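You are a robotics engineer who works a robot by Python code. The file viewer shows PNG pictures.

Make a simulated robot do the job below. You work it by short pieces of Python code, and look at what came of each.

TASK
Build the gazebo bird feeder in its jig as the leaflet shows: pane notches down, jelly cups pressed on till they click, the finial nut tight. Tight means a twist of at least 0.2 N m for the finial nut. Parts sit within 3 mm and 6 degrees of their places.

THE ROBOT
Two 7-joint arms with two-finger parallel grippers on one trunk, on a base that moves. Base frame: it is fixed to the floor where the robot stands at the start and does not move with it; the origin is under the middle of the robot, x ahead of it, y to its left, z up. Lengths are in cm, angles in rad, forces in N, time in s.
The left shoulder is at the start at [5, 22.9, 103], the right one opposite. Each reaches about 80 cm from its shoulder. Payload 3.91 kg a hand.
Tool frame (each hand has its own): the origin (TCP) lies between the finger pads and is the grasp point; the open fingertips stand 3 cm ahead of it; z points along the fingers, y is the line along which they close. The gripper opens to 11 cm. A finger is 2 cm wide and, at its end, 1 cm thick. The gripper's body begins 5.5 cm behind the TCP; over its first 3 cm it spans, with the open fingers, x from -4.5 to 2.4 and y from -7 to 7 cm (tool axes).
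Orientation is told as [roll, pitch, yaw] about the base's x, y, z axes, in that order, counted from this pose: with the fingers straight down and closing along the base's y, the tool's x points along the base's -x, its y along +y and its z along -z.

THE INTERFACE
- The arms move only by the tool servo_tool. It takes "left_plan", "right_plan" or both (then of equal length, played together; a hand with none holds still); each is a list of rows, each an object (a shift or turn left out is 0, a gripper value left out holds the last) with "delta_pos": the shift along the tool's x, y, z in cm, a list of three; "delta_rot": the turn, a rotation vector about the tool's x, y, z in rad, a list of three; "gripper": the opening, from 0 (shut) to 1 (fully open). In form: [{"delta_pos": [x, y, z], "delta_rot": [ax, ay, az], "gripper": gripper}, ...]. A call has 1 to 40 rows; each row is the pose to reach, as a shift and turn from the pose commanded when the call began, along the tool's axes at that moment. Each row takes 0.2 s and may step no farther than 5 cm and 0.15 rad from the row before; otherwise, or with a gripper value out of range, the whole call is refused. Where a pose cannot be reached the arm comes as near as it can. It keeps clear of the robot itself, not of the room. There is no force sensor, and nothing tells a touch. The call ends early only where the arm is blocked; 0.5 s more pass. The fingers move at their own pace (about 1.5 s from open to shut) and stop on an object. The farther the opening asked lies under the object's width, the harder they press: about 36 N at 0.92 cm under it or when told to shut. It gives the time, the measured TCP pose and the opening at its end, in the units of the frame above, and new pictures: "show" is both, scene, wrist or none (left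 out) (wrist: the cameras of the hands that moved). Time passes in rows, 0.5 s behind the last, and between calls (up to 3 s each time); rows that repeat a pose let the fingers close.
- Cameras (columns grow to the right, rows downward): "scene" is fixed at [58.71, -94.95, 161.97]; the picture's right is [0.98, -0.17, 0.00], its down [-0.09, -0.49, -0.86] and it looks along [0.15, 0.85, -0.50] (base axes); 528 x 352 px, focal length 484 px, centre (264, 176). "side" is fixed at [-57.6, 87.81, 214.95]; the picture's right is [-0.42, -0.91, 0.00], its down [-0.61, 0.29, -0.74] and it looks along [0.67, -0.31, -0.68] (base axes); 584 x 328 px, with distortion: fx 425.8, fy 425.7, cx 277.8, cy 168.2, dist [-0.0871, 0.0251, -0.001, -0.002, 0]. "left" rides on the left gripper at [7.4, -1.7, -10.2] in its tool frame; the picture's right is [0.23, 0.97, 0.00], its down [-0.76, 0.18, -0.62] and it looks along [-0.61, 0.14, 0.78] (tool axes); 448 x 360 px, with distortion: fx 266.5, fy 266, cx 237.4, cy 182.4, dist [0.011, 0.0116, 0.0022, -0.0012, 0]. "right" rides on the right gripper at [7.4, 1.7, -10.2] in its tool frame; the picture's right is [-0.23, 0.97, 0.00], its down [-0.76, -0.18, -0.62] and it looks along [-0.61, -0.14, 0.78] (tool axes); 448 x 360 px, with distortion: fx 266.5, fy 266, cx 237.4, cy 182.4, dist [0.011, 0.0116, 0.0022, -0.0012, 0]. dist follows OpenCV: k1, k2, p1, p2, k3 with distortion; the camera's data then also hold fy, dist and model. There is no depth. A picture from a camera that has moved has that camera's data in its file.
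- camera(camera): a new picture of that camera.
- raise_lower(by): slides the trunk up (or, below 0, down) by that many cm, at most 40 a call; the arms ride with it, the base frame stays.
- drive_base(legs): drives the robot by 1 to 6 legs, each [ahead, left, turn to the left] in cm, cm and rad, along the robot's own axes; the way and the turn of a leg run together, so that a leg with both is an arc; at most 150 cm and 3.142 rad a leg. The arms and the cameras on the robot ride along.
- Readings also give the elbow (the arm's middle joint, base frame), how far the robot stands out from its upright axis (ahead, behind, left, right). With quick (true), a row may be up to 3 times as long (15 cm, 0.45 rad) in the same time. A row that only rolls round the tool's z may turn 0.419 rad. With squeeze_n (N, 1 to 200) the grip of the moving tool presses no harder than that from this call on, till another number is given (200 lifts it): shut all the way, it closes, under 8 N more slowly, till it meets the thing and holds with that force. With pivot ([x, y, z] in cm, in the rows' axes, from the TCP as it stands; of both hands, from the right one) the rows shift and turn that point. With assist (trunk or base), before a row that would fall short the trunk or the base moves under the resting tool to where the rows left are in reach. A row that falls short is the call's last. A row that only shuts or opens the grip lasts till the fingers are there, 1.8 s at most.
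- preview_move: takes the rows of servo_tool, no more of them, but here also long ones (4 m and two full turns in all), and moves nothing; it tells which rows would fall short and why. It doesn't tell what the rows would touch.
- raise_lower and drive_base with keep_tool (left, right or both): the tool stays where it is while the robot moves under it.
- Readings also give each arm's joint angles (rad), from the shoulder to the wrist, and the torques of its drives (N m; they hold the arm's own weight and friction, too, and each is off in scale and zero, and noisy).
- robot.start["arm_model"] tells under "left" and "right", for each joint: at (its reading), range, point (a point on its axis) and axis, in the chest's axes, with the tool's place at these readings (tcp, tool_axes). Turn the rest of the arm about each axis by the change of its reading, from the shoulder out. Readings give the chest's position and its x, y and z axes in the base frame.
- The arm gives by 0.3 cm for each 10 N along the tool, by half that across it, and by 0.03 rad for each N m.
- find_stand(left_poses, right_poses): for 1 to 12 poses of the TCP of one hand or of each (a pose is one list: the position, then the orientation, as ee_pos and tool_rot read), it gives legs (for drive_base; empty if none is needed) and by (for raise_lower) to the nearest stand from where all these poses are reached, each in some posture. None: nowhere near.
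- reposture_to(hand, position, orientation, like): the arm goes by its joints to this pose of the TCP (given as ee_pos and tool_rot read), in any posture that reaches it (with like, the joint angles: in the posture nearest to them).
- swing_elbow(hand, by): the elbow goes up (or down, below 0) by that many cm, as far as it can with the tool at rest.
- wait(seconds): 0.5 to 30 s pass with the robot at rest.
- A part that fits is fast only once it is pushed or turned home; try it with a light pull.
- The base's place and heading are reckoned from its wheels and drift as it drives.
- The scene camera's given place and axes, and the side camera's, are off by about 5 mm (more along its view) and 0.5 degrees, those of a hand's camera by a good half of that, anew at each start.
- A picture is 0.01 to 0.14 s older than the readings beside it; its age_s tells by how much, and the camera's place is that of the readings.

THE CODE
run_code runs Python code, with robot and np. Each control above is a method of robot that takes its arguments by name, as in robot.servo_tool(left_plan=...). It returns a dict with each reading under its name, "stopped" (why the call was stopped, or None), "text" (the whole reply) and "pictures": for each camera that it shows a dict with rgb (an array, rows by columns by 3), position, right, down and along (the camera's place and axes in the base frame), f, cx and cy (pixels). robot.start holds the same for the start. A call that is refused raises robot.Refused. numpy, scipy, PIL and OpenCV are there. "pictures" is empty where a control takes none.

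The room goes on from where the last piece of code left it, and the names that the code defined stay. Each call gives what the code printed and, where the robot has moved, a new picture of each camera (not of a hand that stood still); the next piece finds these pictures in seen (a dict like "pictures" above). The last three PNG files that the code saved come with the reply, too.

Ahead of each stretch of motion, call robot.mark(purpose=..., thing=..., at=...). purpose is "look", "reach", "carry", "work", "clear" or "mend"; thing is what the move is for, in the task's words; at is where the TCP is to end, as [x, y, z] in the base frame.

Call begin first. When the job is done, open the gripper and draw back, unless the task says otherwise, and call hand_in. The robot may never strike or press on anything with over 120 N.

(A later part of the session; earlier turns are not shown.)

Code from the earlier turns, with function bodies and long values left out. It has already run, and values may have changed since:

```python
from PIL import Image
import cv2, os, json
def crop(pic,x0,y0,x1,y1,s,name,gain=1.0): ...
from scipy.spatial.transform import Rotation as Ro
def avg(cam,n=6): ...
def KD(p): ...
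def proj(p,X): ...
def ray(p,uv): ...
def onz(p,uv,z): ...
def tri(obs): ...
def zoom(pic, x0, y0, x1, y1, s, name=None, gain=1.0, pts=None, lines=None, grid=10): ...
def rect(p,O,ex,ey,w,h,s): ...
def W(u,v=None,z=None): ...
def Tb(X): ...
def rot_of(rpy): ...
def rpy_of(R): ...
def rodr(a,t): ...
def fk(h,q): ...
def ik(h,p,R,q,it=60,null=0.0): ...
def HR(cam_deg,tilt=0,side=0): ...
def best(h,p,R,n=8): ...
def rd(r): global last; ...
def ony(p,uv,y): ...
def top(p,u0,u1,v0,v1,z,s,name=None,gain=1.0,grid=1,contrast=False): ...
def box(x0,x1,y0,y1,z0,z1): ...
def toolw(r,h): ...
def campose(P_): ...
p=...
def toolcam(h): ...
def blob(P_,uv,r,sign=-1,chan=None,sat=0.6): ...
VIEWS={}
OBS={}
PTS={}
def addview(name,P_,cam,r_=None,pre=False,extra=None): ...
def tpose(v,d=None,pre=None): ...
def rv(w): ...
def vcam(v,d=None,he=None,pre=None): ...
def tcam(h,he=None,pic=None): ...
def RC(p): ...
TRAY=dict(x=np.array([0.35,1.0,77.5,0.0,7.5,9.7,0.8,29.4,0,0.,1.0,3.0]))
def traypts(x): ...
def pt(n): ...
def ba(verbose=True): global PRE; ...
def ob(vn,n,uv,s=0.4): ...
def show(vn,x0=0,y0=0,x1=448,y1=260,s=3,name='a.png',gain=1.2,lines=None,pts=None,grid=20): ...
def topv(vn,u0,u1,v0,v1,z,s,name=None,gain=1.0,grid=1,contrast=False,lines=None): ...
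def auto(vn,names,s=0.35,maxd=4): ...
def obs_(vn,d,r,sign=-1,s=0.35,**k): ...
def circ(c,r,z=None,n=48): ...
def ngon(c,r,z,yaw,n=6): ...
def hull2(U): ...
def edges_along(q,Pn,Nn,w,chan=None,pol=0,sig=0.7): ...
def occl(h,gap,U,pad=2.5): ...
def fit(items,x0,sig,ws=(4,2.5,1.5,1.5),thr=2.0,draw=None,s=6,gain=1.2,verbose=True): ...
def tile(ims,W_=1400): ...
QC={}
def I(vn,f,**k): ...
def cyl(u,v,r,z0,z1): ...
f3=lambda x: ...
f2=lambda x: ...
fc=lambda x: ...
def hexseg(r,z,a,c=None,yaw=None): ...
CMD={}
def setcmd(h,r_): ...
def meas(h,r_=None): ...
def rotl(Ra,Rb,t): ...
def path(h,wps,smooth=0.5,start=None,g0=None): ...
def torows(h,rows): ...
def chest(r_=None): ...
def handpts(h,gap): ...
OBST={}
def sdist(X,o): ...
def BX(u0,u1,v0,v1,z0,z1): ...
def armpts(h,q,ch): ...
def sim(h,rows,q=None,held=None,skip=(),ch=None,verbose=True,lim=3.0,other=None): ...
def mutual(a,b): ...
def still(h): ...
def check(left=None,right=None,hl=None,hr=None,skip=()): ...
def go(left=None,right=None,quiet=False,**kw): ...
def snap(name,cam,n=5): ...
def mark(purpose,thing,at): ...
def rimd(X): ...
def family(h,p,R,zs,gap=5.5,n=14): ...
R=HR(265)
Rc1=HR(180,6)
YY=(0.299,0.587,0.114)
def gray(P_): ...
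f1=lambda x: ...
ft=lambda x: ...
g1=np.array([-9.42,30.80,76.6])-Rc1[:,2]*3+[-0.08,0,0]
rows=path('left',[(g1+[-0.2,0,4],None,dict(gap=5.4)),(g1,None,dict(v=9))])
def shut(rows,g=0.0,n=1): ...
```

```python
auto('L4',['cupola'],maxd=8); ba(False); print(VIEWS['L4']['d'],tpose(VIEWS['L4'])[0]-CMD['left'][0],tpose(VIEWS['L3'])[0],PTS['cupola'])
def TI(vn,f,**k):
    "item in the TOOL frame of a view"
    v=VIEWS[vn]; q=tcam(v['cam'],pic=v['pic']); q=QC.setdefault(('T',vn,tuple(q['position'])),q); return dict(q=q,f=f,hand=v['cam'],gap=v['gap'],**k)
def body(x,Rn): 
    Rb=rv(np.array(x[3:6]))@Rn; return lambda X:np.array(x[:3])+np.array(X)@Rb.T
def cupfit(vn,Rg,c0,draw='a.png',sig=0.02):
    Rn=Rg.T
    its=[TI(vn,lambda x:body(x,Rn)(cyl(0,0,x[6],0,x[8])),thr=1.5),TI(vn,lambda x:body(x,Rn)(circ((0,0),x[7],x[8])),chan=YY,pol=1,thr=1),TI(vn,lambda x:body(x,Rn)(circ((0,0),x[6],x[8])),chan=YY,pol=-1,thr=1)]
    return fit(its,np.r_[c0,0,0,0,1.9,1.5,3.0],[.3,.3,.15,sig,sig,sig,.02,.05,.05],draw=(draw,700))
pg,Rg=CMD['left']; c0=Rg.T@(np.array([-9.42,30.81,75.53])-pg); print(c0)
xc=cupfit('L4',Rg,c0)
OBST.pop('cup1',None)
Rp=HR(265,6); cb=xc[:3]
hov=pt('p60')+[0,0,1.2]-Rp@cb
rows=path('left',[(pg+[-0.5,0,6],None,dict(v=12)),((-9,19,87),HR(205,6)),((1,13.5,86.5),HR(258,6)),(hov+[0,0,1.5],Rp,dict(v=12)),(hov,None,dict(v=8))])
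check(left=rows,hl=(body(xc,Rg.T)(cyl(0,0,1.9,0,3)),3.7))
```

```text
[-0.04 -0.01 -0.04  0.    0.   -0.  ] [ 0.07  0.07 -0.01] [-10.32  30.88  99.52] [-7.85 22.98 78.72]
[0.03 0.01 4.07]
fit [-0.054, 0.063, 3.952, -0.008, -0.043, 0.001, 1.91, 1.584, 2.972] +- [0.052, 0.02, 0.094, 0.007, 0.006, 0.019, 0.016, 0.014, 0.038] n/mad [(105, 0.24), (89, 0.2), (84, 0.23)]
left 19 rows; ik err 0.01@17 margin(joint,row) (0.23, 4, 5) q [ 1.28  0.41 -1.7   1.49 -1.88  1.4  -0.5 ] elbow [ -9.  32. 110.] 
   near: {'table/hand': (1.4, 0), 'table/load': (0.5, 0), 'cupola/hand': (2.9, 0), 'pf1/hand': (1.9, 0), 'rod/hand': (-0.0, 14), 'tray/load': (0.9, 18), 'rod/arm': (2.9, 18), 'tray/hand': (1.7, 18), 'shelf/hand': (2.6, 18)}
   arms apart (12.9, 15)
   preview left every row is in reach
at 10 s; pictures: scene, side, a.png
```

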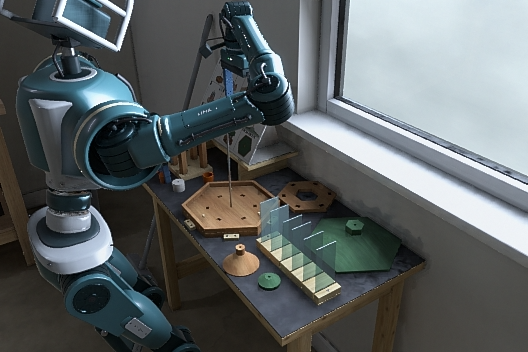

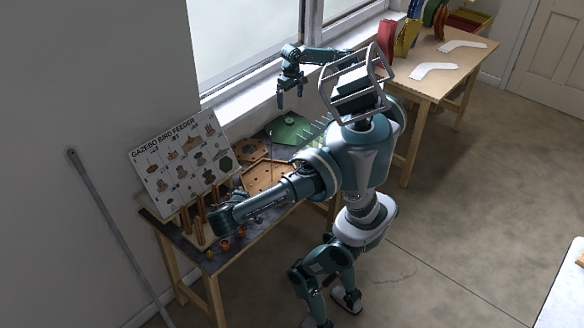

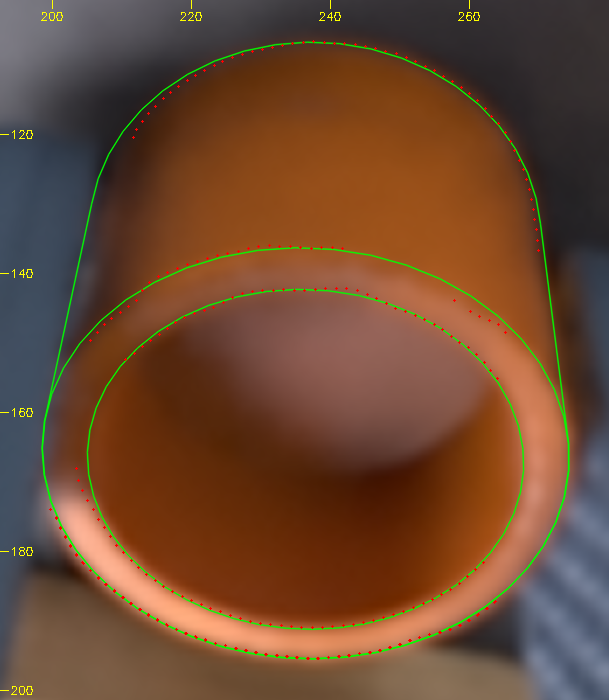

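```python
cb=np.array([0.0,0.06,4.0]); hov=pt('p60')+[0,0,1.2]-Rp@cb
rows=path('left',[(pg+[-0.5,0,6.5],None,dict(v=12)),((-9,20,87),HR(195,6)),((4,17.5,87),HR(262,6)),(hov+[0.3,0.5,2],Rp,dict(v=12)),(hov,None,dict(v=8))])
check(left=rows,hl=(body(xc,Rg.T)(cyl(0,0,1.9,0,3)),3.7))
```

```text
left 22 rows; ik err 0.01@20 margin(joint,row) (0.22, 4, 5) q [ 1.29  0.41 -1.72  1.5  -1.87  1.39 -0.5 ] elbow [ -9.  32. 111.] 
   near: {'table/hand': (1.4, 0), 'table/load': (0.5, 0), 'cupola/hand': (2.9, 0), 'pf1/hand': (1.9, 0), 'rod/hand': (2.8, 17), 'shelf/hand': (2.4, 19), 'tray/load': (0.9, 21), 'tray/hand': (1.7, 21), 'rod/arm': (2.9, 21)}
   arms apart (13.4, 19)
   preview left every row is in reach
at 10 s; pictures: scene, side
```

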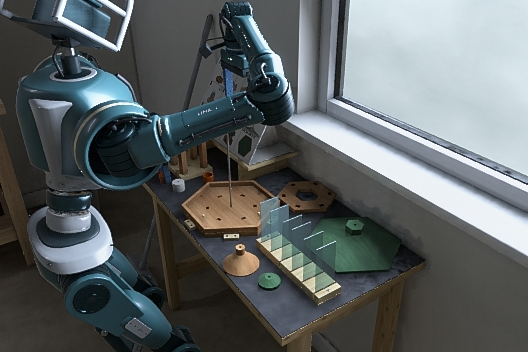

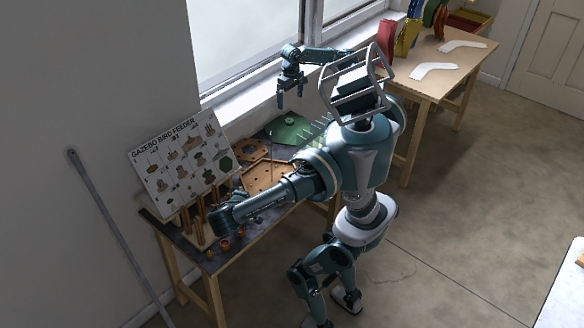

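```python
mark('carry','jelly cup',hov-[0,0,2])
rows=path('left',[(pg+[-0.5,0,6.5],None,dict(v=12)),((-9,20,88),HR(195,6)),((4,17.5,89),HR(262,6)),(hov+[0,0,4.6],Rp,dict(v=12))])
check(left=rows,hl=(body(xc,Rg.T)(cyl(0,0,1.9,0,3)),3.7))
go(left=rows); snap('L5','left',6)
show('L5',0,0,448,260,3,'a.png',pts=[pt(n) for n in ('h30','h90','h330','p60','j1','j2')])
```

```text
left 20 rows; ik err 0.01@0 margin(joint,row) (0.21, 4, 5) q [ 1.37  0.44 -1.69  1.57 -1.8   1.46 -0.48] elbow [ -8.  33. 113.] 
   near: {'table/hand': (1.4, 0), 'table/load': (0.5, 0), 'cupola/hand': (2.9, 0), 'pf1/hand': (1.9, 0), 'rod/hand': (2.5, 16), 'rod/arm': (2.9, 19)}
   arms apart (10.6, 19)
   preview left every row is in reach
t 14.8 left at [ 5.13  8.87 87.85] err [ 0.11 -0.1  -0.1 ] [-3.  1.  2.] gap 3.68 q [ 1.36  0.43 -1.68  1.56 -1.81  1.47 -0.48] chest z 119.16
at 15 s; pictures: scene, left, side, a.png
```

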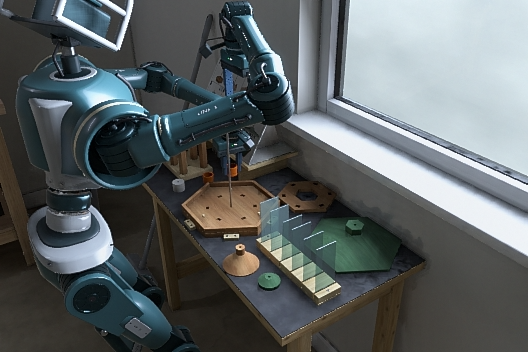

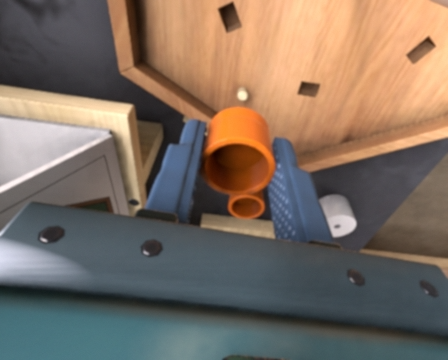

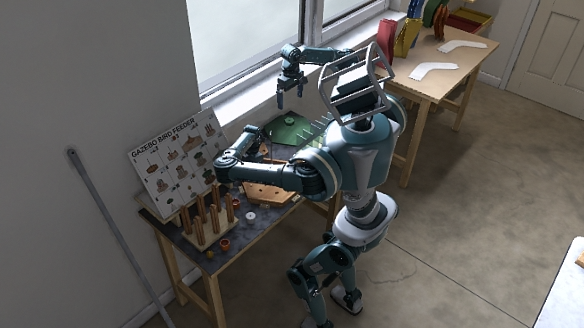

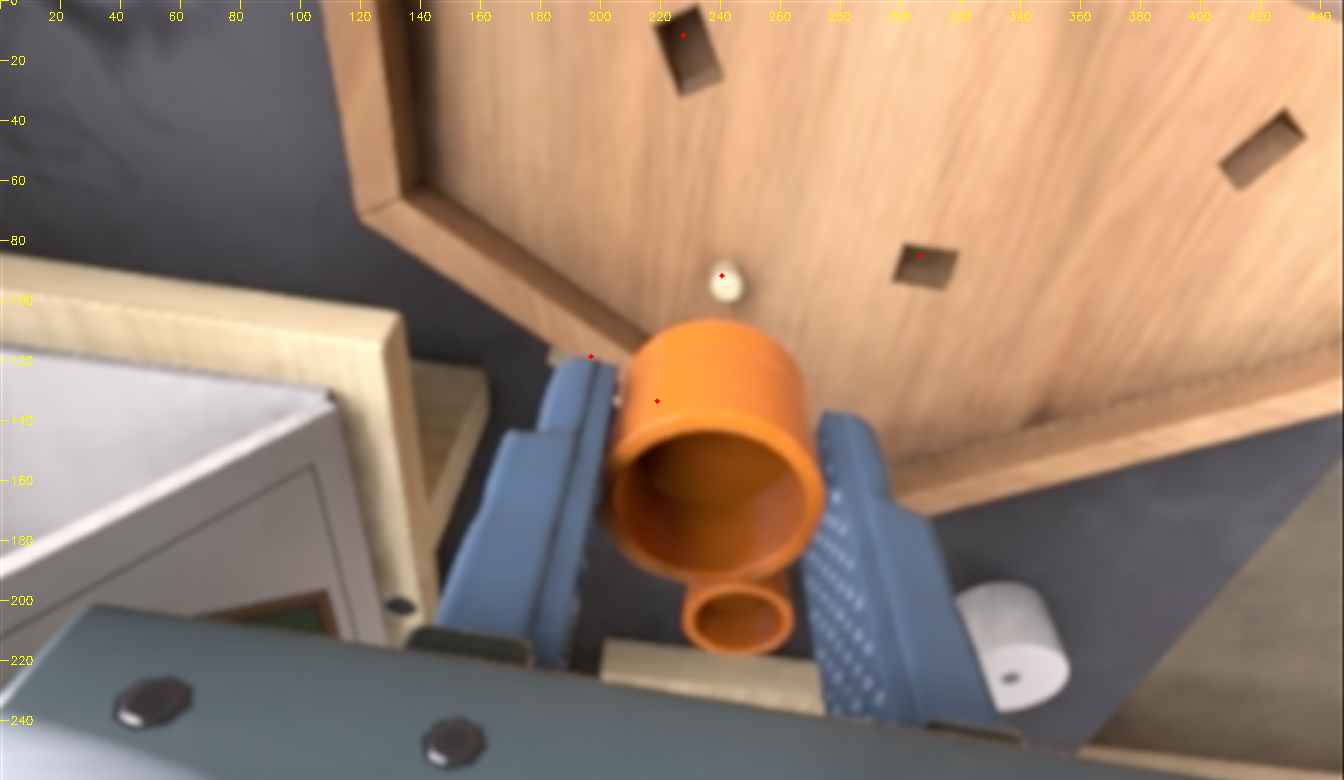

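```python
HOLE=[1.0,1.45]
def rectpts(c,ang,a,b,z):
    e1=np.array([np.cos(ang),np.sin(ang)]); e2=np.array([-e1[1],e1[0]])
    return np.array([np.r_[np.array(c[:2])+i*a/2*e1+j*b/2*e2,z] for i,j in ((1,1),(-1,1),(-1,-1),(1,-1),(1,1))])
def holeobs(vn,names,s=0.3,draw=None,free=0.03,keep=None,verbose=False):
    q=vcam(vn); ims=[]
    for n in names:
        X=pt(n); uv=proj(q,X)[0]; k=q['f']/((X-q['position'])@q['along']); ob_=np.linalg.norm(X-q['position'])*k/q['f']
        ang=np.radians(int(n[1:]))+TRAY['x'][3]
        b=blob(q,uv,1.05*k*ob_+1.5); x0=X if b is None or np.linalg.norm(b-uv)>0.6*k else onz(q,b,X[2])[0]
        it=I(vn,lambda x:rectpts(x,ang,x[2],x[3],X[2]),chan=YY,pol=1,thr=1.5,keep=keep)
        x=fit([it],[x0[0],x0[1],*HOLE],[.3,.3,free,free],ws=(2.5,1.5,1.5),verbose=verbose,draw=('t.png',260) if draw else None)
        if draw: ims.append(np.array(Image.open('t.png'))); os.remove('t.png')
        ob(vn,n,proj(q,[x[0],x[1],X[2]])[0],s)
    if draw: Image.fromarray(tile(ims)).save(draw)
holeobs('L5',['h30','h90','h150'],draw='a.png',free=0.2,verbose=True); holeobs('L3',['h30','h90'],free=0.2,verbose=True); holeobs('R2',['h30','h90','h330','h270'],free=0.2,verbose=True)
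obs_('L5',dict(cupola=(336.7,225.7),sh1=(133.2,202)),5,s=0.5)
obs_('L5',dict(p60=(241.8,94.7)),7,1,s=0.5,chan=(0,0,1),sat=0.9)
ba()
show('L5',222,78,262,112,16,'b.png',grid=10,lines=[circ(pt('p60'),0.4),circ(pt('p60'),0.4,TRAY['x'][2])])
def cupfit(vn,Rg,c0,draw='c.png',sig=0.004):
    Rn=Rg.T
    its=[TI(vn,lambda x:body(x,Rn)(np.vstack([circ((0,0),x[9],0),circ((0,0),x[6],x[8])])),thr=1.5),TI(vn,lambda x:body(x,Rn)(circ((0,0),x[7],x[8])),chan=YY,pol=1,thr=1),TI(vn,lambda x:body(x,Rn)(circ((0,0),x[6],x[8])),chan=YY,pol=-1,thr=1)]
    return fit(its,np.r_[c0,0,0,0,1.9,1.57,3.0,1.85],[.3,.3,.15,sig,sig,sig,.02,.05,.1,.1],draw=(draw,700))
xc=cupfit('L5',Rg,c0)
```

```text
fit [6.405, 4.945, 1.044, 1.471] +- [0.009, 0.009, 0.017, 0.018] n/mad [(55, 0.07)]
fit [-0.114, 8.738, 1.04, 1.462] +- [0.014, 0.012, 0.023, 0.028] n/mad [(43, 0.09)]
fit [-6.662, 4.983, 1.025, 1.49] +- [0.009, 0.009, 0.019, 0.019] n/mad [(56, 0.07)]
fit [6.569, 4.658, 0.979, 1.373] +- [0.036, 0.043, 0.061, 0.084] n/mad [(23, 0.19)]
fit [0.111, 8.467, 0.982, 1.377] +- [0.033, 0.025, 0.049, 0.064] n/mad [(28, 0.16)]
fit [6.558, 4.624, 1.024, 1.412] +- [0.041, 0.04, 0.078, 0.075] n/mad [(19, 0.05)]
fit [0.062, 8.473, 1.055, 1.479] +- [0.035, 0.032, 0.061, 0.067] n/mad [(23, 0.08)]
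fit [6.478, -2.875, 1.039, 1.455] +- [0.041, 0.045, 0.072, 0.086] n/mad [(18, 0.03)]
fit [-0.073, -6.606, 1.035, 1.484] +- [0.039, 0.034, 0.064, 0.073] n/mad [(21, 0.04)]
rms 0.4
left [ 0.05 -0.    0.19  1.18 -1.32 -1.34] +- [0.03 0.03 0.06 1.54 1.61 1.76]
right [ 0.21 -0.1  -0.32 -1.69  3.21 -2.25] +- [0.04 0.03 0.06 1.52 1.66 1.79]
scene [ 0.34  0.15 -0.25  8.77  7.15  0.71] +- [0.4  0.46 0.55 3.4  3.1  2.68]
side [ 0.35 -0.16 -0.96  3.18  0.89  3.5 ] +- [0.71 0.71 0.83 4.15 4.14 3.52]
pre [-0.012, 0.175, 0.0]
tray [-0.075, 1.064, 77.543, -0.007, 7.503, 9.781, 0.694, 29.057, 0.026, -0.013, 0.98, 2.997] 
  +- [0.057, 0.052, 0.087, 0.002, 0.018, 0.039, 0.071, 0.133, 0.044, 0.043, 0.013, 0.049]
fit [0.195, 0.017, 3.844, 0.001, -0.005, -0.0, 1.933, 1.561, 3.062, 1.756] +- [0.056, 0.015, 0.1, 0.003, 0.004, 0.004, 0.014, 0.013, 0.042, 0.024] n/mad [(102, 0.08), (84, 0.21), (77, 0.16)]
at 15 s; pictures: a.png, b.png, c.png
```

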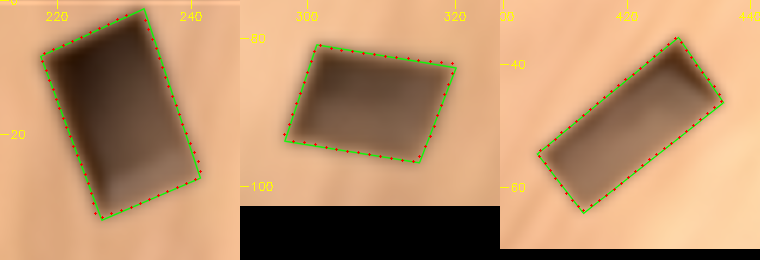

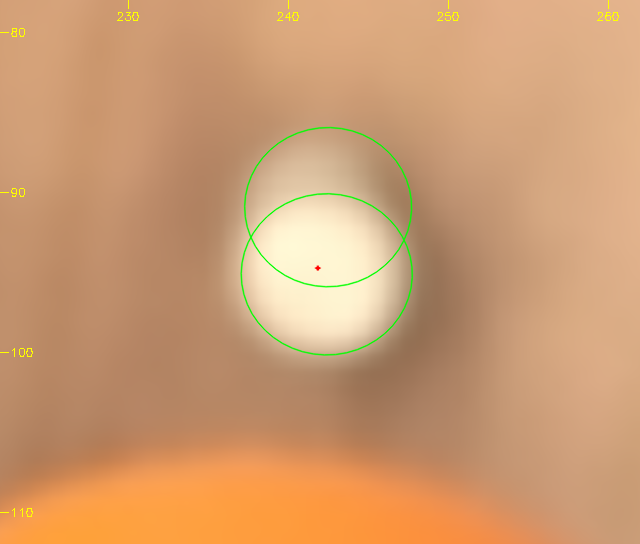

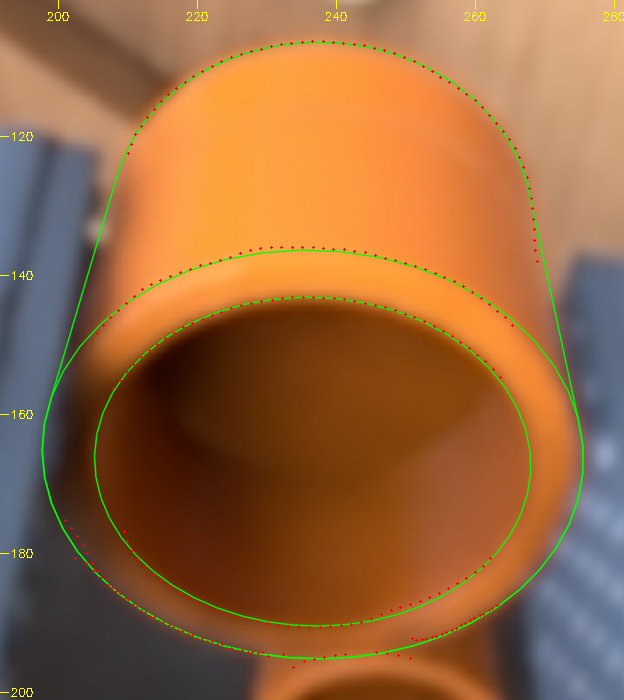

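```python
HOLE=[1.02,1.45]
def pegobs(vn,n,s=0.4,draw=None):
    q=vcam(vn); X=pt(n); up=proj(q,X)[0]-proj(q,X-[0,0,0.7])[0]; up/=np.linalg.norm(up)
    x=fit([I(vn,lambda x:circ(x,x[2],X[2],24),chan=(0,.3,.7),pol=-1,keep=lambda U,N:N@up>-0.2)],[X[0],X[1],0.39],[.3,.3,.02],ws=(2.5,1.5,1.5),draw=draw,verbose=False)
    ob(vn,n,proj(q,[x[0],x[1],X[2]])[0],s); return x
for vn,n in (('L5','p60'),('L3','p60'),('R2','p60'),('R2','p300'),('L2','p60')): print(pegobs(vn,n,0.4),pt(n))
holeobs('L2',['h30','h330']); holeobs('L1',['h30','h90','h150','h210','h270'],0.35); holeobs('L0',['h90','h150','h210','h270'],0.35); holeobs('R1',['h210','h330'],0.35)
ba()
X1=fit([I('L3',ft,chan=YY,pol=1),I('L3',lambda x:circ(x,x[2],x[3]+x[4]),chan=YY,pol=-1),I('L1',ft,chan=YY,pol=1),I('L0',ft,chan=YY,pol=1)],[-9.42,30.8,1.92,75.7,3,1.52],[.5,.5,.1,.1,.01,.1],ws=(2,1.5,1.5))
p4,R4=tpose(VIEWS['L4']); print(p4,R4.T@(np.r_[X1[:2],X1[3]]-p4),PTS['cupola'])
xc=cupfit('L5',Rg,[0.15,0,3.9])
for vn in ('L2','L3','L4','L5'): print(vn,tpose(VIEWS[vn])[0])
p5,R5=tpose(VIEWS['L5']); print(p5-CMD['left'][0],Ro.from_matrix(R5@CMD['left'][1].T).as_rotvec()*1e3,p5+R5@xc[:3]-pt('p60'))
```

```text
[4.89 9.49 0.38] [ 4.87  9.5  78.24]
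[4.93 9.51 0.39] [ 4.87  9.5  78.24]
[4.87 9.46 0.39] [ 4.87  9.5  78.24]
[ 4.69 -7.5   0.39] [ 4.76 -7.44 78.24]
[4.94 9.51 0.39] [ 4.87  9.5  78.24]
rms 0.4
left [ 0.05 -0.    0.19  1.12 -1.26 -1.15] +- [0.03 0.03 0.06 1.52 1.6  1.75]
right [ 0.21 -0.1  -0.32 -1.78  3.21 -2.19] +- [0.04 0.03 0.06 1.51 1.65 1.78]
scene [ 0.32  0.13 -0.28  9.    6.95  0.79] +- [0.4  0.46 0.55 3.4  3.09 2.68]
side [ 0.35 -0.16 -0.96  3.29  0.8   3.41] +- [0.71 0.71 0.83 4.14 4.14 3.52]
pre [-0.027, 0.175, -0.0]
tray [-0.077, 1.065, 77.543, -0.007, 7.501, 9.795, 0.673, 29.059, 0.028, -0.013, 0.98, 2.997] 
  +- [0.057, 0.051, 0.086, 0.002, 0.018, 0.029, 0.05, 0.133, 0.044, 0.043, 0.013, 0.049]
fit [-9.491, 30.814, 1.937, 75.74, 3.0, 1.522] +- [0.024, 0.01, 0.009, 0.07, 0.01, 0.011] n/mad [(63, 0.2), (80, 0.05), (31, 0.52), (40, 0.38)]
[-9.74 30.86 79.59] [ 0.16 -0.04  3.85] [-7.94 23.01 78.84]
fit [0.238, 0.007, 3.759, 0.001, -0.004, -0.0, 1.923, 1.552, 3.039, 1.747] +- [0.056, 0.015, 0.1, 0.003, 0.004, 0.004, 0.014, 0.013, 0.042, 0.024] n/mad [(102, 0.09), (84, 0.21), (77, 0.16)]
L2 [ -1.31  31.94 120.3 ]
L3 [-10.34  30.89  99.54]
L4 [-9.74 30.86 79.59]
L5 [ 5.16  8.87 87.87]
[ 0.13 -0.1  -0.08] [-1.39  1.16  1.29] [ 0.28 -0.49  5.89]
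at 15 s; pictures: c.png
```

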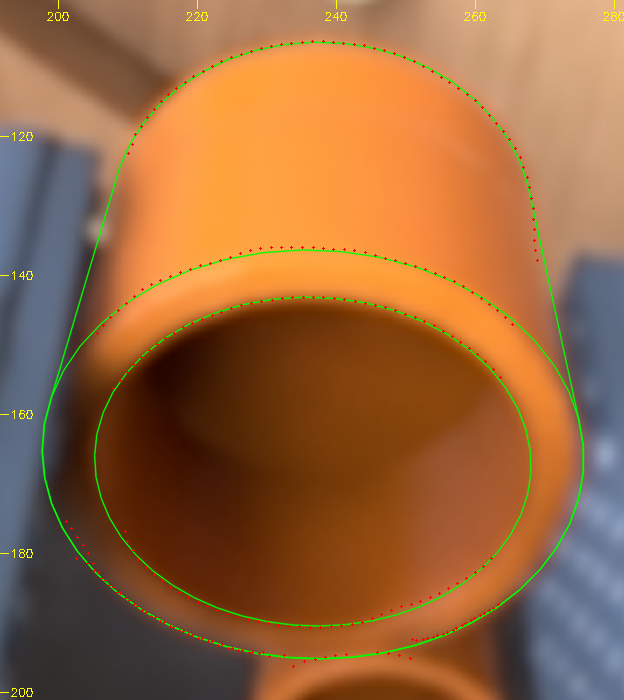

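```python
ZT=75.74; cb=np.array([0.19,0.01,3.84])
def aim(h,vn,pt_tool,target,Rdes=None,k=1.0):
    "command that brings a tool-fixed point to target, correcting the offset seen in view vn"
    p,R=tpose(VIEWS[vn]); pc,Rc=CMD[h]
    Rn=Rc if Rdes is None else Rdes@R.T@Rc
    Ra=R if Rdes is None else Rdes
    return np.array(target)-Ra@pt_tool-k*(p-pc),Rn
pn,Rn=aim('left','L5',cb,pt('p60')+[0,0,0.5],k=0.5)
go(left=path('left',[(pn,Rn,dict(v=8))])); snap('L6','left',5)
holeobs('L6',['h90','h150'],draw='b.png'); ba(False)
p,R=tpose(VIEWS['L6']); print(p-CMD['left'][0],p+R@cb-pt('p60'),last['left_joint torques'])
show('L6',name='a.png')
```

```text
t 16.5 left at [ 4.99  9.37 82.58] err [ 0.18  0.02 -0.01] [-2. -1.  1.] gap 3.68 q [ 1.28  0.42 -1.72  1.49 -1.88  1.38 -0.51] chest z 119.16
Traceback (most recent call last):
  File "code28", line 11, in <module>
    holeobs('L6',['h90','h150'],draw='b.png'); ba(False)
    ~~~~~~~^^^^^^^^^^^^^^^^^^^^^^^^^^^^^^^^^^
  File "code26", line 13, in holeobs
    x=fit([it],[x0[0],x0[1],*HOLE],[.3,.3,free,free],ws=(2.5,1.5,1.5),verbose=verbose,draw=('t.png',260) if draw else None)
ValueError: need at least one array to concatenate
at 16 s; pictures: scene, left, side
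```

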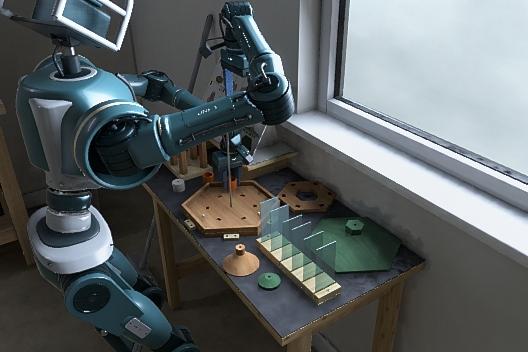

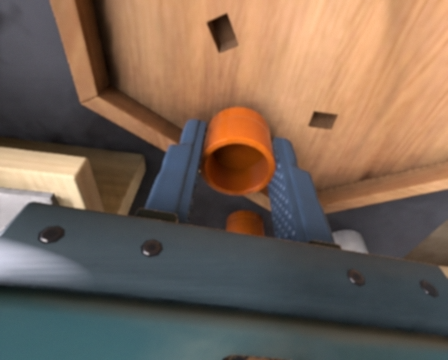

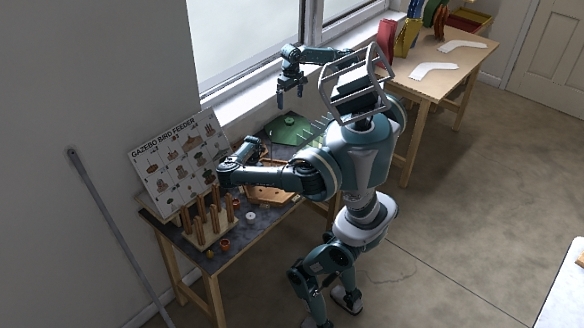

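```python
holeobs('L6',['h90','h30'],0.25,draw='b.png'); ba(False)
p,R=tpose(VIEWS['L6']); print(p-CMD['left'][0],p+R@cb-pt('p60'),last['left_joint torques'],last['robot x, y, heading'])
def jac_force(h,r_,tau0,q0=None):
    q=np.array(r_[h+'_joint angles']); x,R,P,A=fk(h,q); J=np.r_[np.cross(A,x-P).T/100,A.T]
    d=np.array(r_[h+'_joint torques'])-np.array(tau0); w=1/np.array([.3,.3,.25,.2,.08,.08,.05])
    F=np.linalg.lstsq(np.vstack([J.T*w[:,None],np.diag([0,0,0,3,3,3.])]),np.r_[d*w,np.zeros(6)],rcond=None)[0]; return chest(r_)[1]@F[:3]
```

```text
[0.17 0.02 0.07] [0.11 0.02 0.58] [13.56, 0.44, 5.36, 0.76, -0.09, 0.14, 0.05] [32.34, 13.85, 0.405]
at 16 s; pictures: b.png
```

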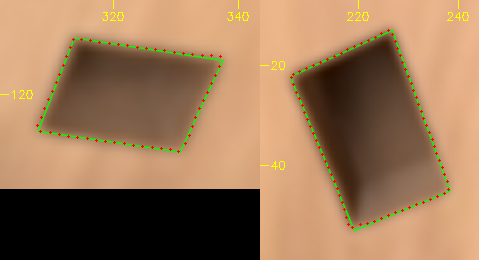

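```python
ZF=TRAY['x'][2]; tau0=last['left_joint torques']
pn,Rn=aim('left','L6',cb,np.r_[pt('p60')[:2],ZF])
mark('work','jelly cup',pn)
go(left=path('left',[(pn+[0,0,0.95],None,dict(v=2)),(pn-[0,0,0.3],None,dict(v=2))],smooth=0.3)); snap('L7','left',5)
holeobs('L7',['h90','h30'],0.25); ba(False)
xc7=cupfit('L7',Rg,cb,draw='a.png')
p,R=tpose(VIEWS['L7']); print(p-CMD['left'][0],p+R@(cb+xc7[:3]-xc[:3])-np.r_[pt('p60')[:2],ZF],last['left_joint torques'],jac_force('left',last,tau0))
```

```text
t 17.9 left at [ 4.9   9.39 81.32] err [0.2  0.06 0.28] [ 3. -2.  0.] gap 3.68 q [ 1.25  0.4  -1.73  1.47 -1.9   1.36 -0.51] chest z 119.17
fit [0.197, 0.046, 3.76, -0.003, -0.002, 0.0, 1.916, 1.561, 2.969, 1.773] +- [0.056, 0.015, 0.101, 0.003, 0.004, 0.004, 0.014, 0.013, 0.041, 0.024] n/mad [(105, 0.18), (87, 0.28), (62, 0.24)]
[0.19 0.06 0.32] [-0.    0.08 -0.05] [9.15, -1.87, 3.72, 0.68, 0.44, -0.81, -0.03] [  2.09  -5.57 -11.07]
at 18 s; pictures: scene, left, side, a.png
```

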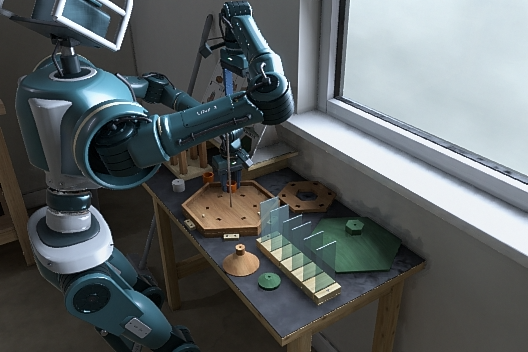

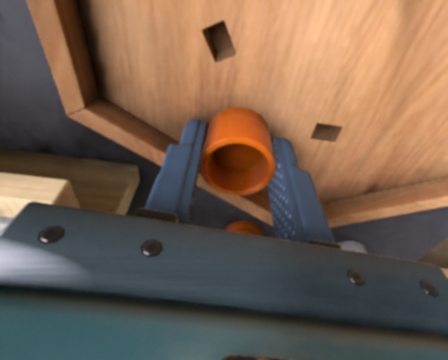

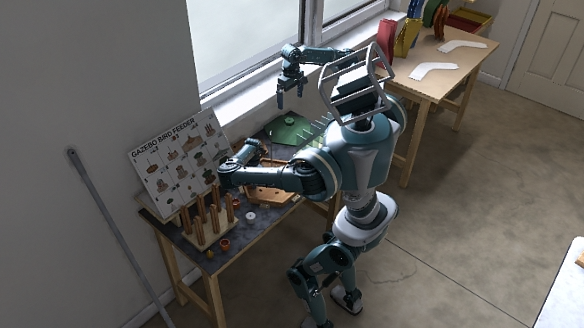

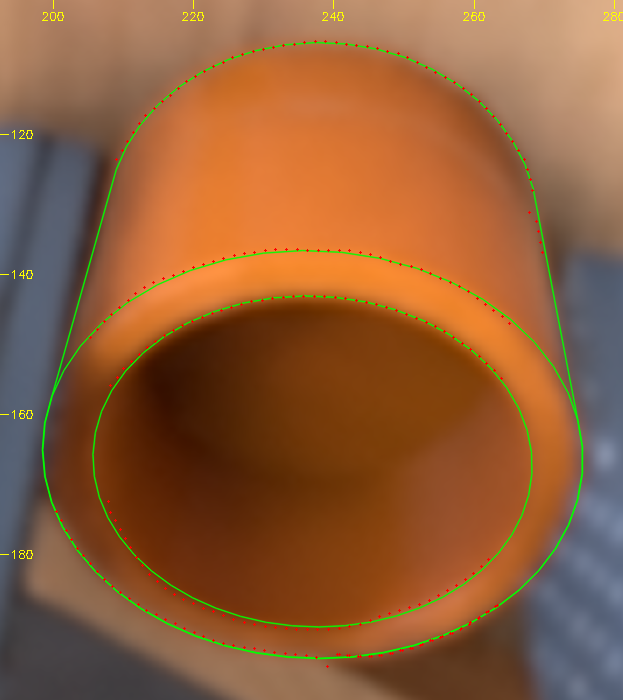

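```python
pn2=pn+[0.01,0.03,0]
go(left=path('left',[(pn2-[0,0,0.65],None,dict(v=2))],smooth=0.2)); snap('L8','left',4); holeobs('L8',['h90','h30'],0.25); ba(False)
p,R=tpose(VIEWS['L8']); x8=cupfit('L8',Rg,cb,draw='a.png'); print(p,p-CMD['left'][0],jac_force('left',last,tau0))
go(left=path('left',[(pn2+[0,0,0.17],None,dict(v=2))],smooth=0.2)); snap('L9','left',4); holeobs('L9',['h90','h30'],0.25); ba(False)
p,R=tpose(VIEWS['L9']); x9=cupfit('L9',Rg,cb,draw='b.png'); print(p,p-CMD['left'][0],jac_force('left',last,tau0),tpose(VIEWS['L7'])[0],tpose(VIEWS['L8'])[0])
for vn in ('L7','L8','L9'): print(OBS[vn])
os.remove('a.png');os.remove('b.png')
```

```text
t 18.4 left at [ 4.89  9.39 81.32] err [0.18 0.02 0.63] [ 3. -4.  0.] gap 3.68 q [ 1.25  0.4  -1.73  1.47 -1.9   1.36 -0.51] chest z 119.17
fit [0.197, 0.047, 3.766, -0.003, -0.002, 0.0, 1.915, 1.561, 2.974, 1.772] +- [0.056, 0.015, 0.101, 0.003, 0.004, 0.004, 0.014, 0.013, 0.04, 0.023] n/mad [(105, 0.17), (88, 0.25), (62, 0.22)]
[ 4.88  9.4  81.37] [0.17 0.04 0.67] [ -0.29  -4.76 -17.05]
t 19.5 left at [ 4.7   9.38 81.23] err [-0.01  0.02 -0.28] [ 0. -2.  1.] gap 3.68 q [ 1.25  0.41 -1.73  1.48 -1.9   1.36 -0.5 ] chest z 119.11
fit [0.196, 0.042, 3.757, -0.003, -0.002, 0.0, 1.916, 1.561, 2.968, 1.774] +- [0.056, 0.015, 0.101, 0.003, 0.004, 0.004, 0.014, 0.013, 0.04, 0.023] n/mad [(105, 0.14), (88, 0.21), (63, 0.24)]
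[ 4.84  9.42 81.33] [ 0.13  0.06 -0.18] [-0.55 -2.67  0.89] [ 4.85  9.41 81.35] [ 4.84  9.4  81.36]
{'h90': array([325.75, 132.26,   0.25]), 'h30': array([219.14,  42.21,   0.25])}
{'h90': array([325.76, 132.3 ,   0.25]), 'h30': array([219.18,  42.24,   0.25])}
{'h90': array([325.82, 132.12,   0.25]), 'h30': array([219.06,  42.21,   0.25])}
at 19 s; pictures: scene, side
```

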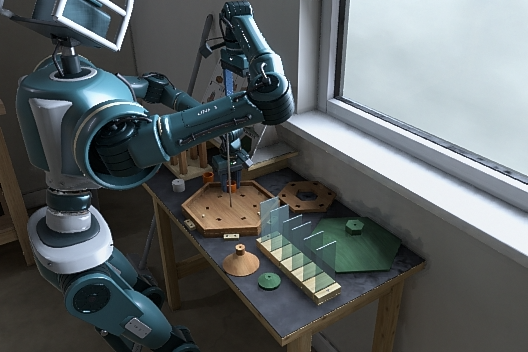

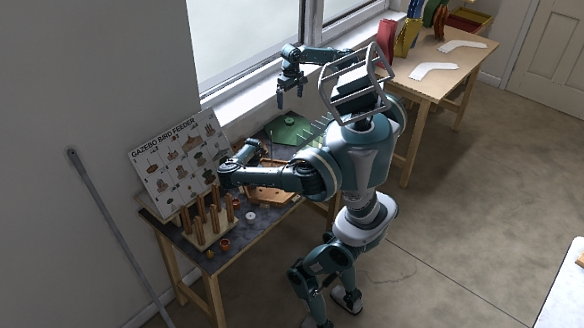

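```python
mark('clear','jelly cup',pn+[0,0,7])
go(left=[(CMD['left'][0],CMD['left'][1],5.2/11)]); snap('L10','left',4); holeobs('L10',['h90','h30'],0.25); ba(False)
print(OBS['L10'],tpose(VIEWS['L10'])[0],tpose(VIEWS['L10'])[0]-CMD['left'][0],jac_force('left',last,tau0))
OBST['cupA']=('cyl',*pt('p60')[:2],1.9,77,80.6)
ft=lambda x:circ(x,x[5],x[3]+x[4])
X2=fit([I('L3',ft,chan=YY,pol=1),I('L3',lambda x:circ(x,x[2],x[3]+x[4]),chan=YY,pol=-1),I('L1',ft,chan=YY,pol=1)],[-9.8,39.85,1.93,ZT,3,1.52],[.5,.5,.02,.02,.01,.03],ws=(2,1.5,1.5))
g2=np.array([X2[0]+0.05,X2[1],ZT+1.0])-Rc1[:,2]*3
rows=path('left',[(pn+[0,0,4],None,dict(v=12)),((5.2,17.5,88),HR(262,6),dict(gap=5.5)),((-9,19.5,89),HR(195,6)),((-12,30,88),Rc1),(g2+[-0.6,0,6],Rc1),(g2,None,dict(v=9))])
check(left=rows)
```

```text
t 20.0 left at [ 4.82  9.25 81.37] err [ 0.11 -0.11 -0.14] [ 0. -2.  1.] gap 5.17 q [ 1.25  0.41 -1.73  1.48 -1.9   1.36 -0.5 ] chest z 119.12
{'h90': array([323.11, 132.37,   0.25]), 'h30': array([217.29,  43.94,   0.25])} [ 4.77  9.3  81.49] [ 0.06 -0.07 -0.03] [ 2.37 -0.51 -1.48]
fit [-9.941, 39.926, 1.943, 75.742, 3.001, 1.534] +- [0.012, 0.013, 0.009, 0.02, 0.01, 0.01] n/mad [(61, 0.09), (75, 0.09), (34, 0.56)]
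left 24 rows; ik err 0.01@0 margin(joint,row) (0.16, 4, 15) q [ 1.32  1.47 -2.05  1.98 -2.02  0.85 -2.44] elbow [-32.  53. 117.] 
   near: {'tray/hand': (0.2, 0), 'shelf/hand': (2.0, 2), 'leaflet/hand': (2.7, 3), 'cupA/hand': (0.6, 1), 'rod/hand': (2.9, 3), 'cup2/hand': (0.8, 21), 'pf2/hand': (2.3, 23), 'finial/hand': (1.5, 23), 'table/hand': (1.1, 23)}
   arms apart (13.5, 2)
   preview left every row is in reach
at 20 s; pictures: scene, left, side
```

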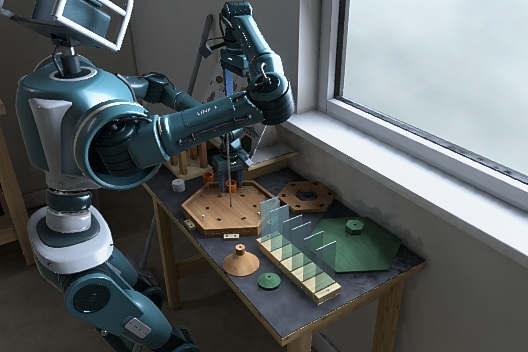

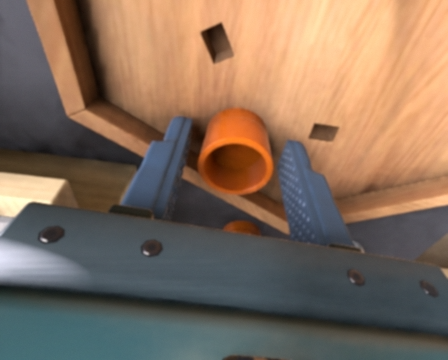

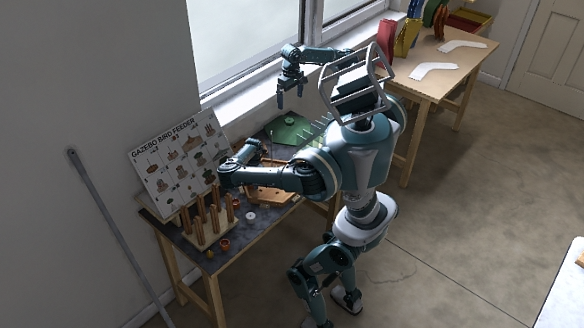

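```python
FIN=tri([(vcam('L3'),(367.7,82.5)),(vcam('L1'),(418.3,92.3)),(vcam('S'),(148.9,159)),(vcam('D'),(209.3,253.8))]); print(FIN)
OBST['finial']=('cyl',FIN[0][0],FIN[0][1],1.35,75,79.3); OBST['cup2']=('cyl',X2[0],X2[1],1.93,75,78.75)
rows=path('left',[(pn+[0,0,4],None,dict(v=12)),((5.0,17.5,88),HR(262,6),dict(gap=5.4)),((-9,19.5,89),HR(195,6)),((-12,30,88),Rc1),(g2+[-0.4,0,6],Rc1),(g2+[0,0,3.2],None,dict(v=12)),(g2,None,dict(v=8))])
check(left=rows)
assert FIN[0][1]>46.2
mark('reach','jelly cup',g2)
go(left=shut(rows)); snap('L11','left',5); OBST.pop('cup2')
pg,Rg=CMD['left']; c0=Rg.T@(np.r_[X2[:2],ZT]-pg); print(c0); xc=cupfit('L11',Rg,c0,draw='a.png')
```

```text
(array([-8.8 , 46.92, 77.25]), [array([0.5, 0.5]), array([-0.4, -0.1]), array([ 0., -0.]), array([0., 0.])])
left 24 rows; ik err 0.01@0 margin(joint,row) (0.16, 4, 15) q [ 1.32  1.47 -2.04  1.98 -2.02  0.85 -2.44] elbow [-32.  53. 117.] 
   near: {'tray/hand': (0.2, 0), 'shelf/hand': (2.1, 2), 'leaflet/hand': (2.8, 3), 'cupA/hand': (0.6, 1), 'rod/hand': (2.8, 3), 'pf2/hand': (2.3, 23), 'cup2/hand': (0.8, 23), 'finial/hand': (1.6, 23), 'table/hand': (1.1, 23)}
   arms apart (13.5, 2)
   preview left every row is in reach
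t 25.8 left at [-10.25  39.91  79.69] err [-0.04 -0.02 -0.03] [-0.  3.  2.] gap 3.68 q [ 1.28  1.47 -2.    1.98 -2.02  0.85 -2.44] chest z 119.16
[ 0.15 -0.    3.99]
fit [0.176, 0.033, 3.822, -0.005, -0.001, 0.0, 1.924, 1.581, 2.998, 1.76] +- [0.057, 0.015, 0.101, 0.003, 0.004, 0.004, 0.015, 0.013, 0.04, 0.023] n/mad [(106, 0.14), (88, 0.11), (78, 0.19)]
at 26 s; pictures: scene, left, side, a.png
```

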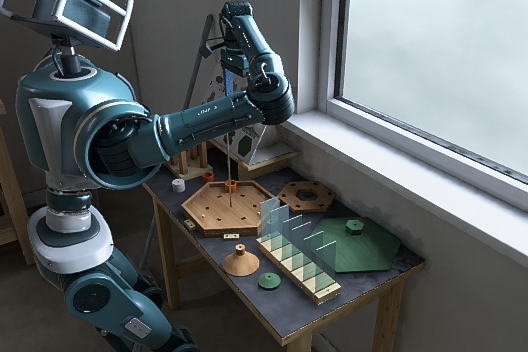

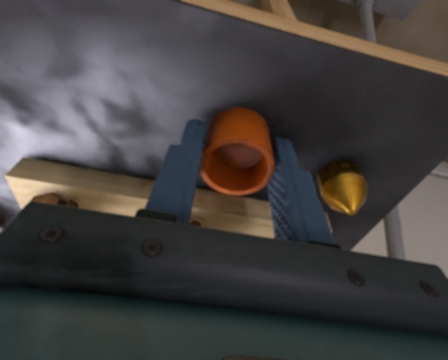

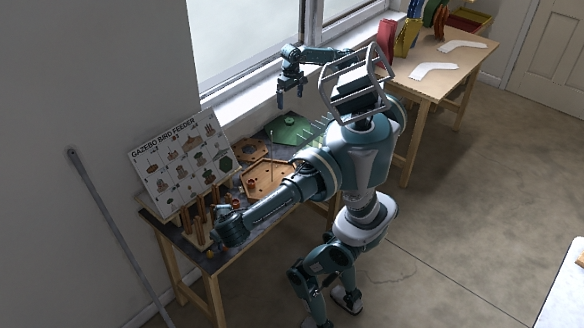

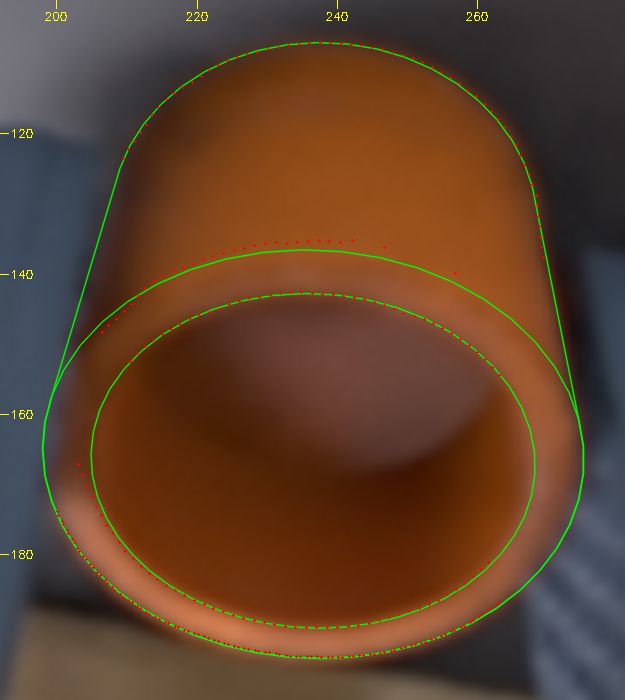

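```python
def visible(h,p,R,gap,names,pad=4):
    q=tcam(h); X=(np.array([pt(n) for n in names])-p)@R; U=proj(q,X); ok=(~occl(h,gap,U,pad))&(U[:,0]>8)&(U[:,0]<440)&(U[:,1]>8)&((X-q['position'])@q['along']>0)
    return {n:np.round(u).astype(int).tolist() for n,u,o in zip(names,U,ok) if o}
HN=['h%d'%a for a in range(30,360,60)]
cb=np.array([0.2,0.02,3.9])
for az in (170,180,195,205):
    R=HR(az,6); print(az,visible('left',pt('p180')+[0,0,1.2]-R@cb,R,3.7,HN+['rodbase'],6))
Rp=HR(195,6); hov=pt('p180')+[0,0,1.2]-Rp@cb
rows=path('left',[(pg+[-0.5,0,6.5],None,dict(v=12)),((-12,22,87),HR(185,6)),(hov+[0,1,2.5],Rp),(hov,None,dict(v=8))])
check(left=rows,hl=(body(xc,Rg.T)(cyl(0,0,1.9,0,3)),3.7))
```

```text
170 {'rodbase': [231, 214]}
180 {'h270': [124, 197], 'rodbase': [212, 212]}
195 {'h90': [258, 230], 'h210': [165, 130], 'h270': [92, 172]}
205 {'h150': [250, 174], 'h210': [161, 119], 'h270': [71, 151]}
left 17 rows; ik err 0.02@15 margin(joint,row) (0.15, 4, 8) q [ 1.21  0.33 -1.8   1.97 -2.13  1.45 -1.13] elbow [ -9.  30. 108.] 
   near: {'table/hand': (1.5, 0), 'table/load': (0.8, 0), 'finial/hand': (2.5, 0), 'pf2/hand': (2.3, 0), 'tray/load': (0.9, 16), 'tray/hand': (1.7, 16)}
   arms apart (12.2, 13)
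   preview left every row is in reach
at 26 s; pictures: scene, side
```

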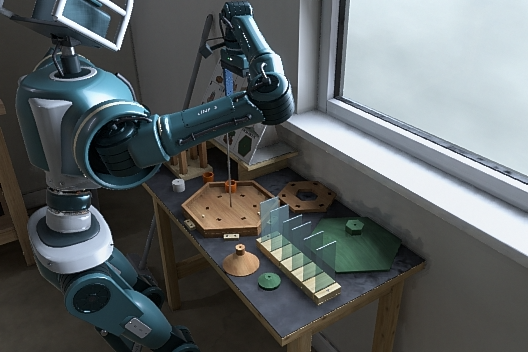

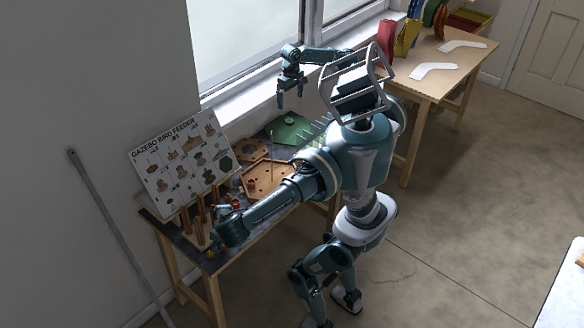

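```python
Rp=HR(200,6); hov=pt('p180')+[0,0,0.6]-Rp@cb-[0.12,0,0]
rows=path('left',[(pg+[-0.5,0,6.5],None,dict(v=12)),((-11.5,22,87),HR(188,6)),(hov+[0,0.5,3],Rp),(hov,None,dict(v=7))])
mark('carry','jelly cup',hov-[0,0,1.3])
go(left=rows); snap('L12','left',5)
holeobs('L12',['h210','h270'],0.25,draw='b.png'); ba()
p,R=tpose(VIEWS['L12']); print(p-CMD['left'][0],p+R@cb-pt('p180')); xc=cupfit('L12',Rg,cb,draw='a.png')
```

```text
t 29.7 left at [-10.15   1.24  82.62] err [ 0.05  0.11 -0.14] [ 2.  5. -2.] gap 3.68 q [ 1.22  0.31 -1.83  1.96 -2.12  1.44 -1.03] chest z 119.07
rms 0.42
left [ 0.05 -0.03  0.16  0.26 -0.7  -2.42] +- [0.03 0.03 0.06 1.3  1.46 1.57]
right [ 0.2  -0.12 -0.33 -2.9   3.58 -2.99] +- [0.03 0.03 0.06 1.41 1.53 1.7 ]
scene [ 0.41  0.2  -0.37  9.66  7.12  1.35] +- [0.39 0.44 0.54 3.38 3.06 2.62]
side [ 0.37 -0.24 -0.97  3.56  1.09  3.93] +- [0.7  0.71 0.82 4.13 4.12 3.49]
pre [-0.027, 0.173, -0.0]
tray [-0.112, 1.145, 77.583, -0.007, 7.494, 9.786, 0.674, 29.017, 0.039, -0.028, 0.981, 2.993] 
  +- [0.034, 0.032, 0.066, 0.002, 0.015, 0.027, 0.049, 0.126, 0.043, 0.043, 0.013, 0.048]
[ 0.02  0.13 -0.08] [-0.11  0.15  0.53]
fit [-0.014, 0.071, 4.099, -0.002, 0.002, 0.0, 1.862, 1.635, 2.968, 1.835] +- [0.061, 0.017, 0.107, 0.004, 0.004, 0.004, 0.015, 0.016, 0.046, 0.027] n/mad [(55, 0.27), (81, 0.23), (61, 0.66)]
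at 30 s; pictures: scene, left, side, b.png, a.png
```

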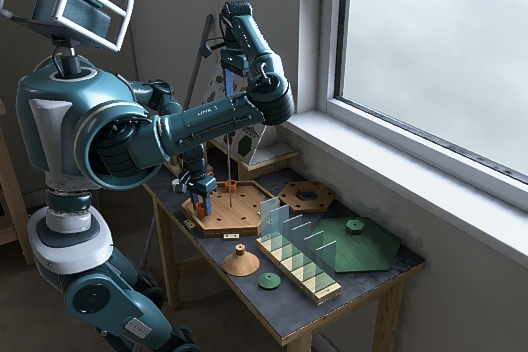

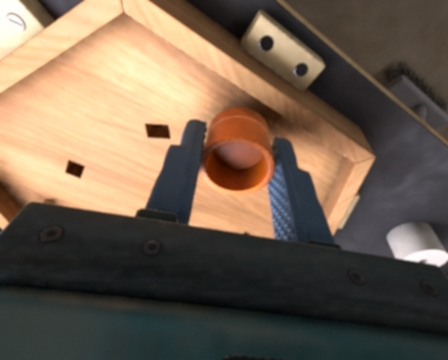

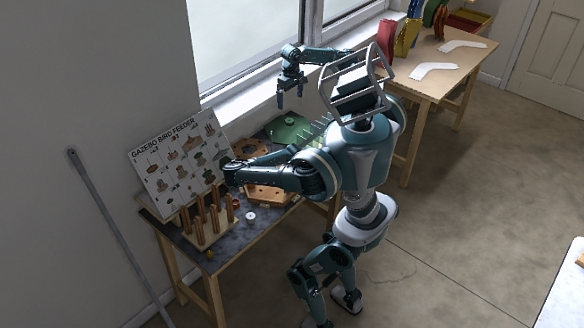

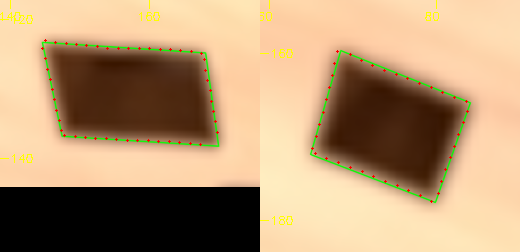

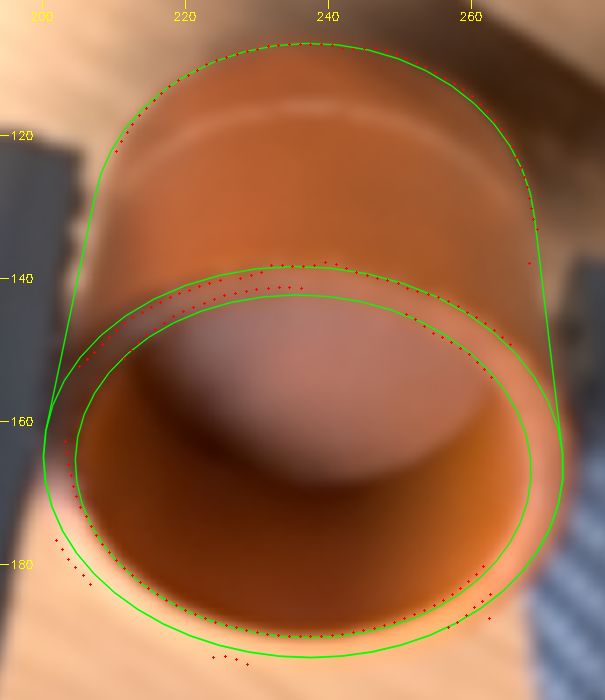

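```python
ZF=TRAY['x'][2]; tau0=last['left_joint torques']
pn,Rn=aim('left','L12',cb,np.r_[pt('p180')[:2],ZF])
mark('work','jelly cup',pn)
go(left=path('left',[(pn+[0,0,1.0],None,dict(v=1.2)),(pn-[0,0,0.65],None,dict(v=2))],smooth=0.3)); snap('L13','left',5)
holeobs('L13',['h210','h270'],0.25); ba(False)
p,R=tpose(VIEWS['L13']); print(p-CMD['left'][0],p+R@cb-np.r_[pt('p180')[:2],ZF],jac_force('left',last,tau0))
Image.fromarray(np.hstack([show('L12',190,95,290,205,6,None,pts=[]),show('L13',190,95,290,205,6,None,pts=[])])).save('a.png')
```

```text
t 31.1 left at [-10.14   0.94  81.37] err [-0.04 -0.04  0.46] [-4. -2. -2.] gap 3.68 q [ 1.19  0.3  -1.84  1.93 -2.14  1.41 -1.04] chest z 118.99
[-0.03  0.1   0.52] [-0.03 -0.02 -0.05] [  1.35  -2.56 -15.92]
at 31 s; pictures: scene, left, side, a.png
```

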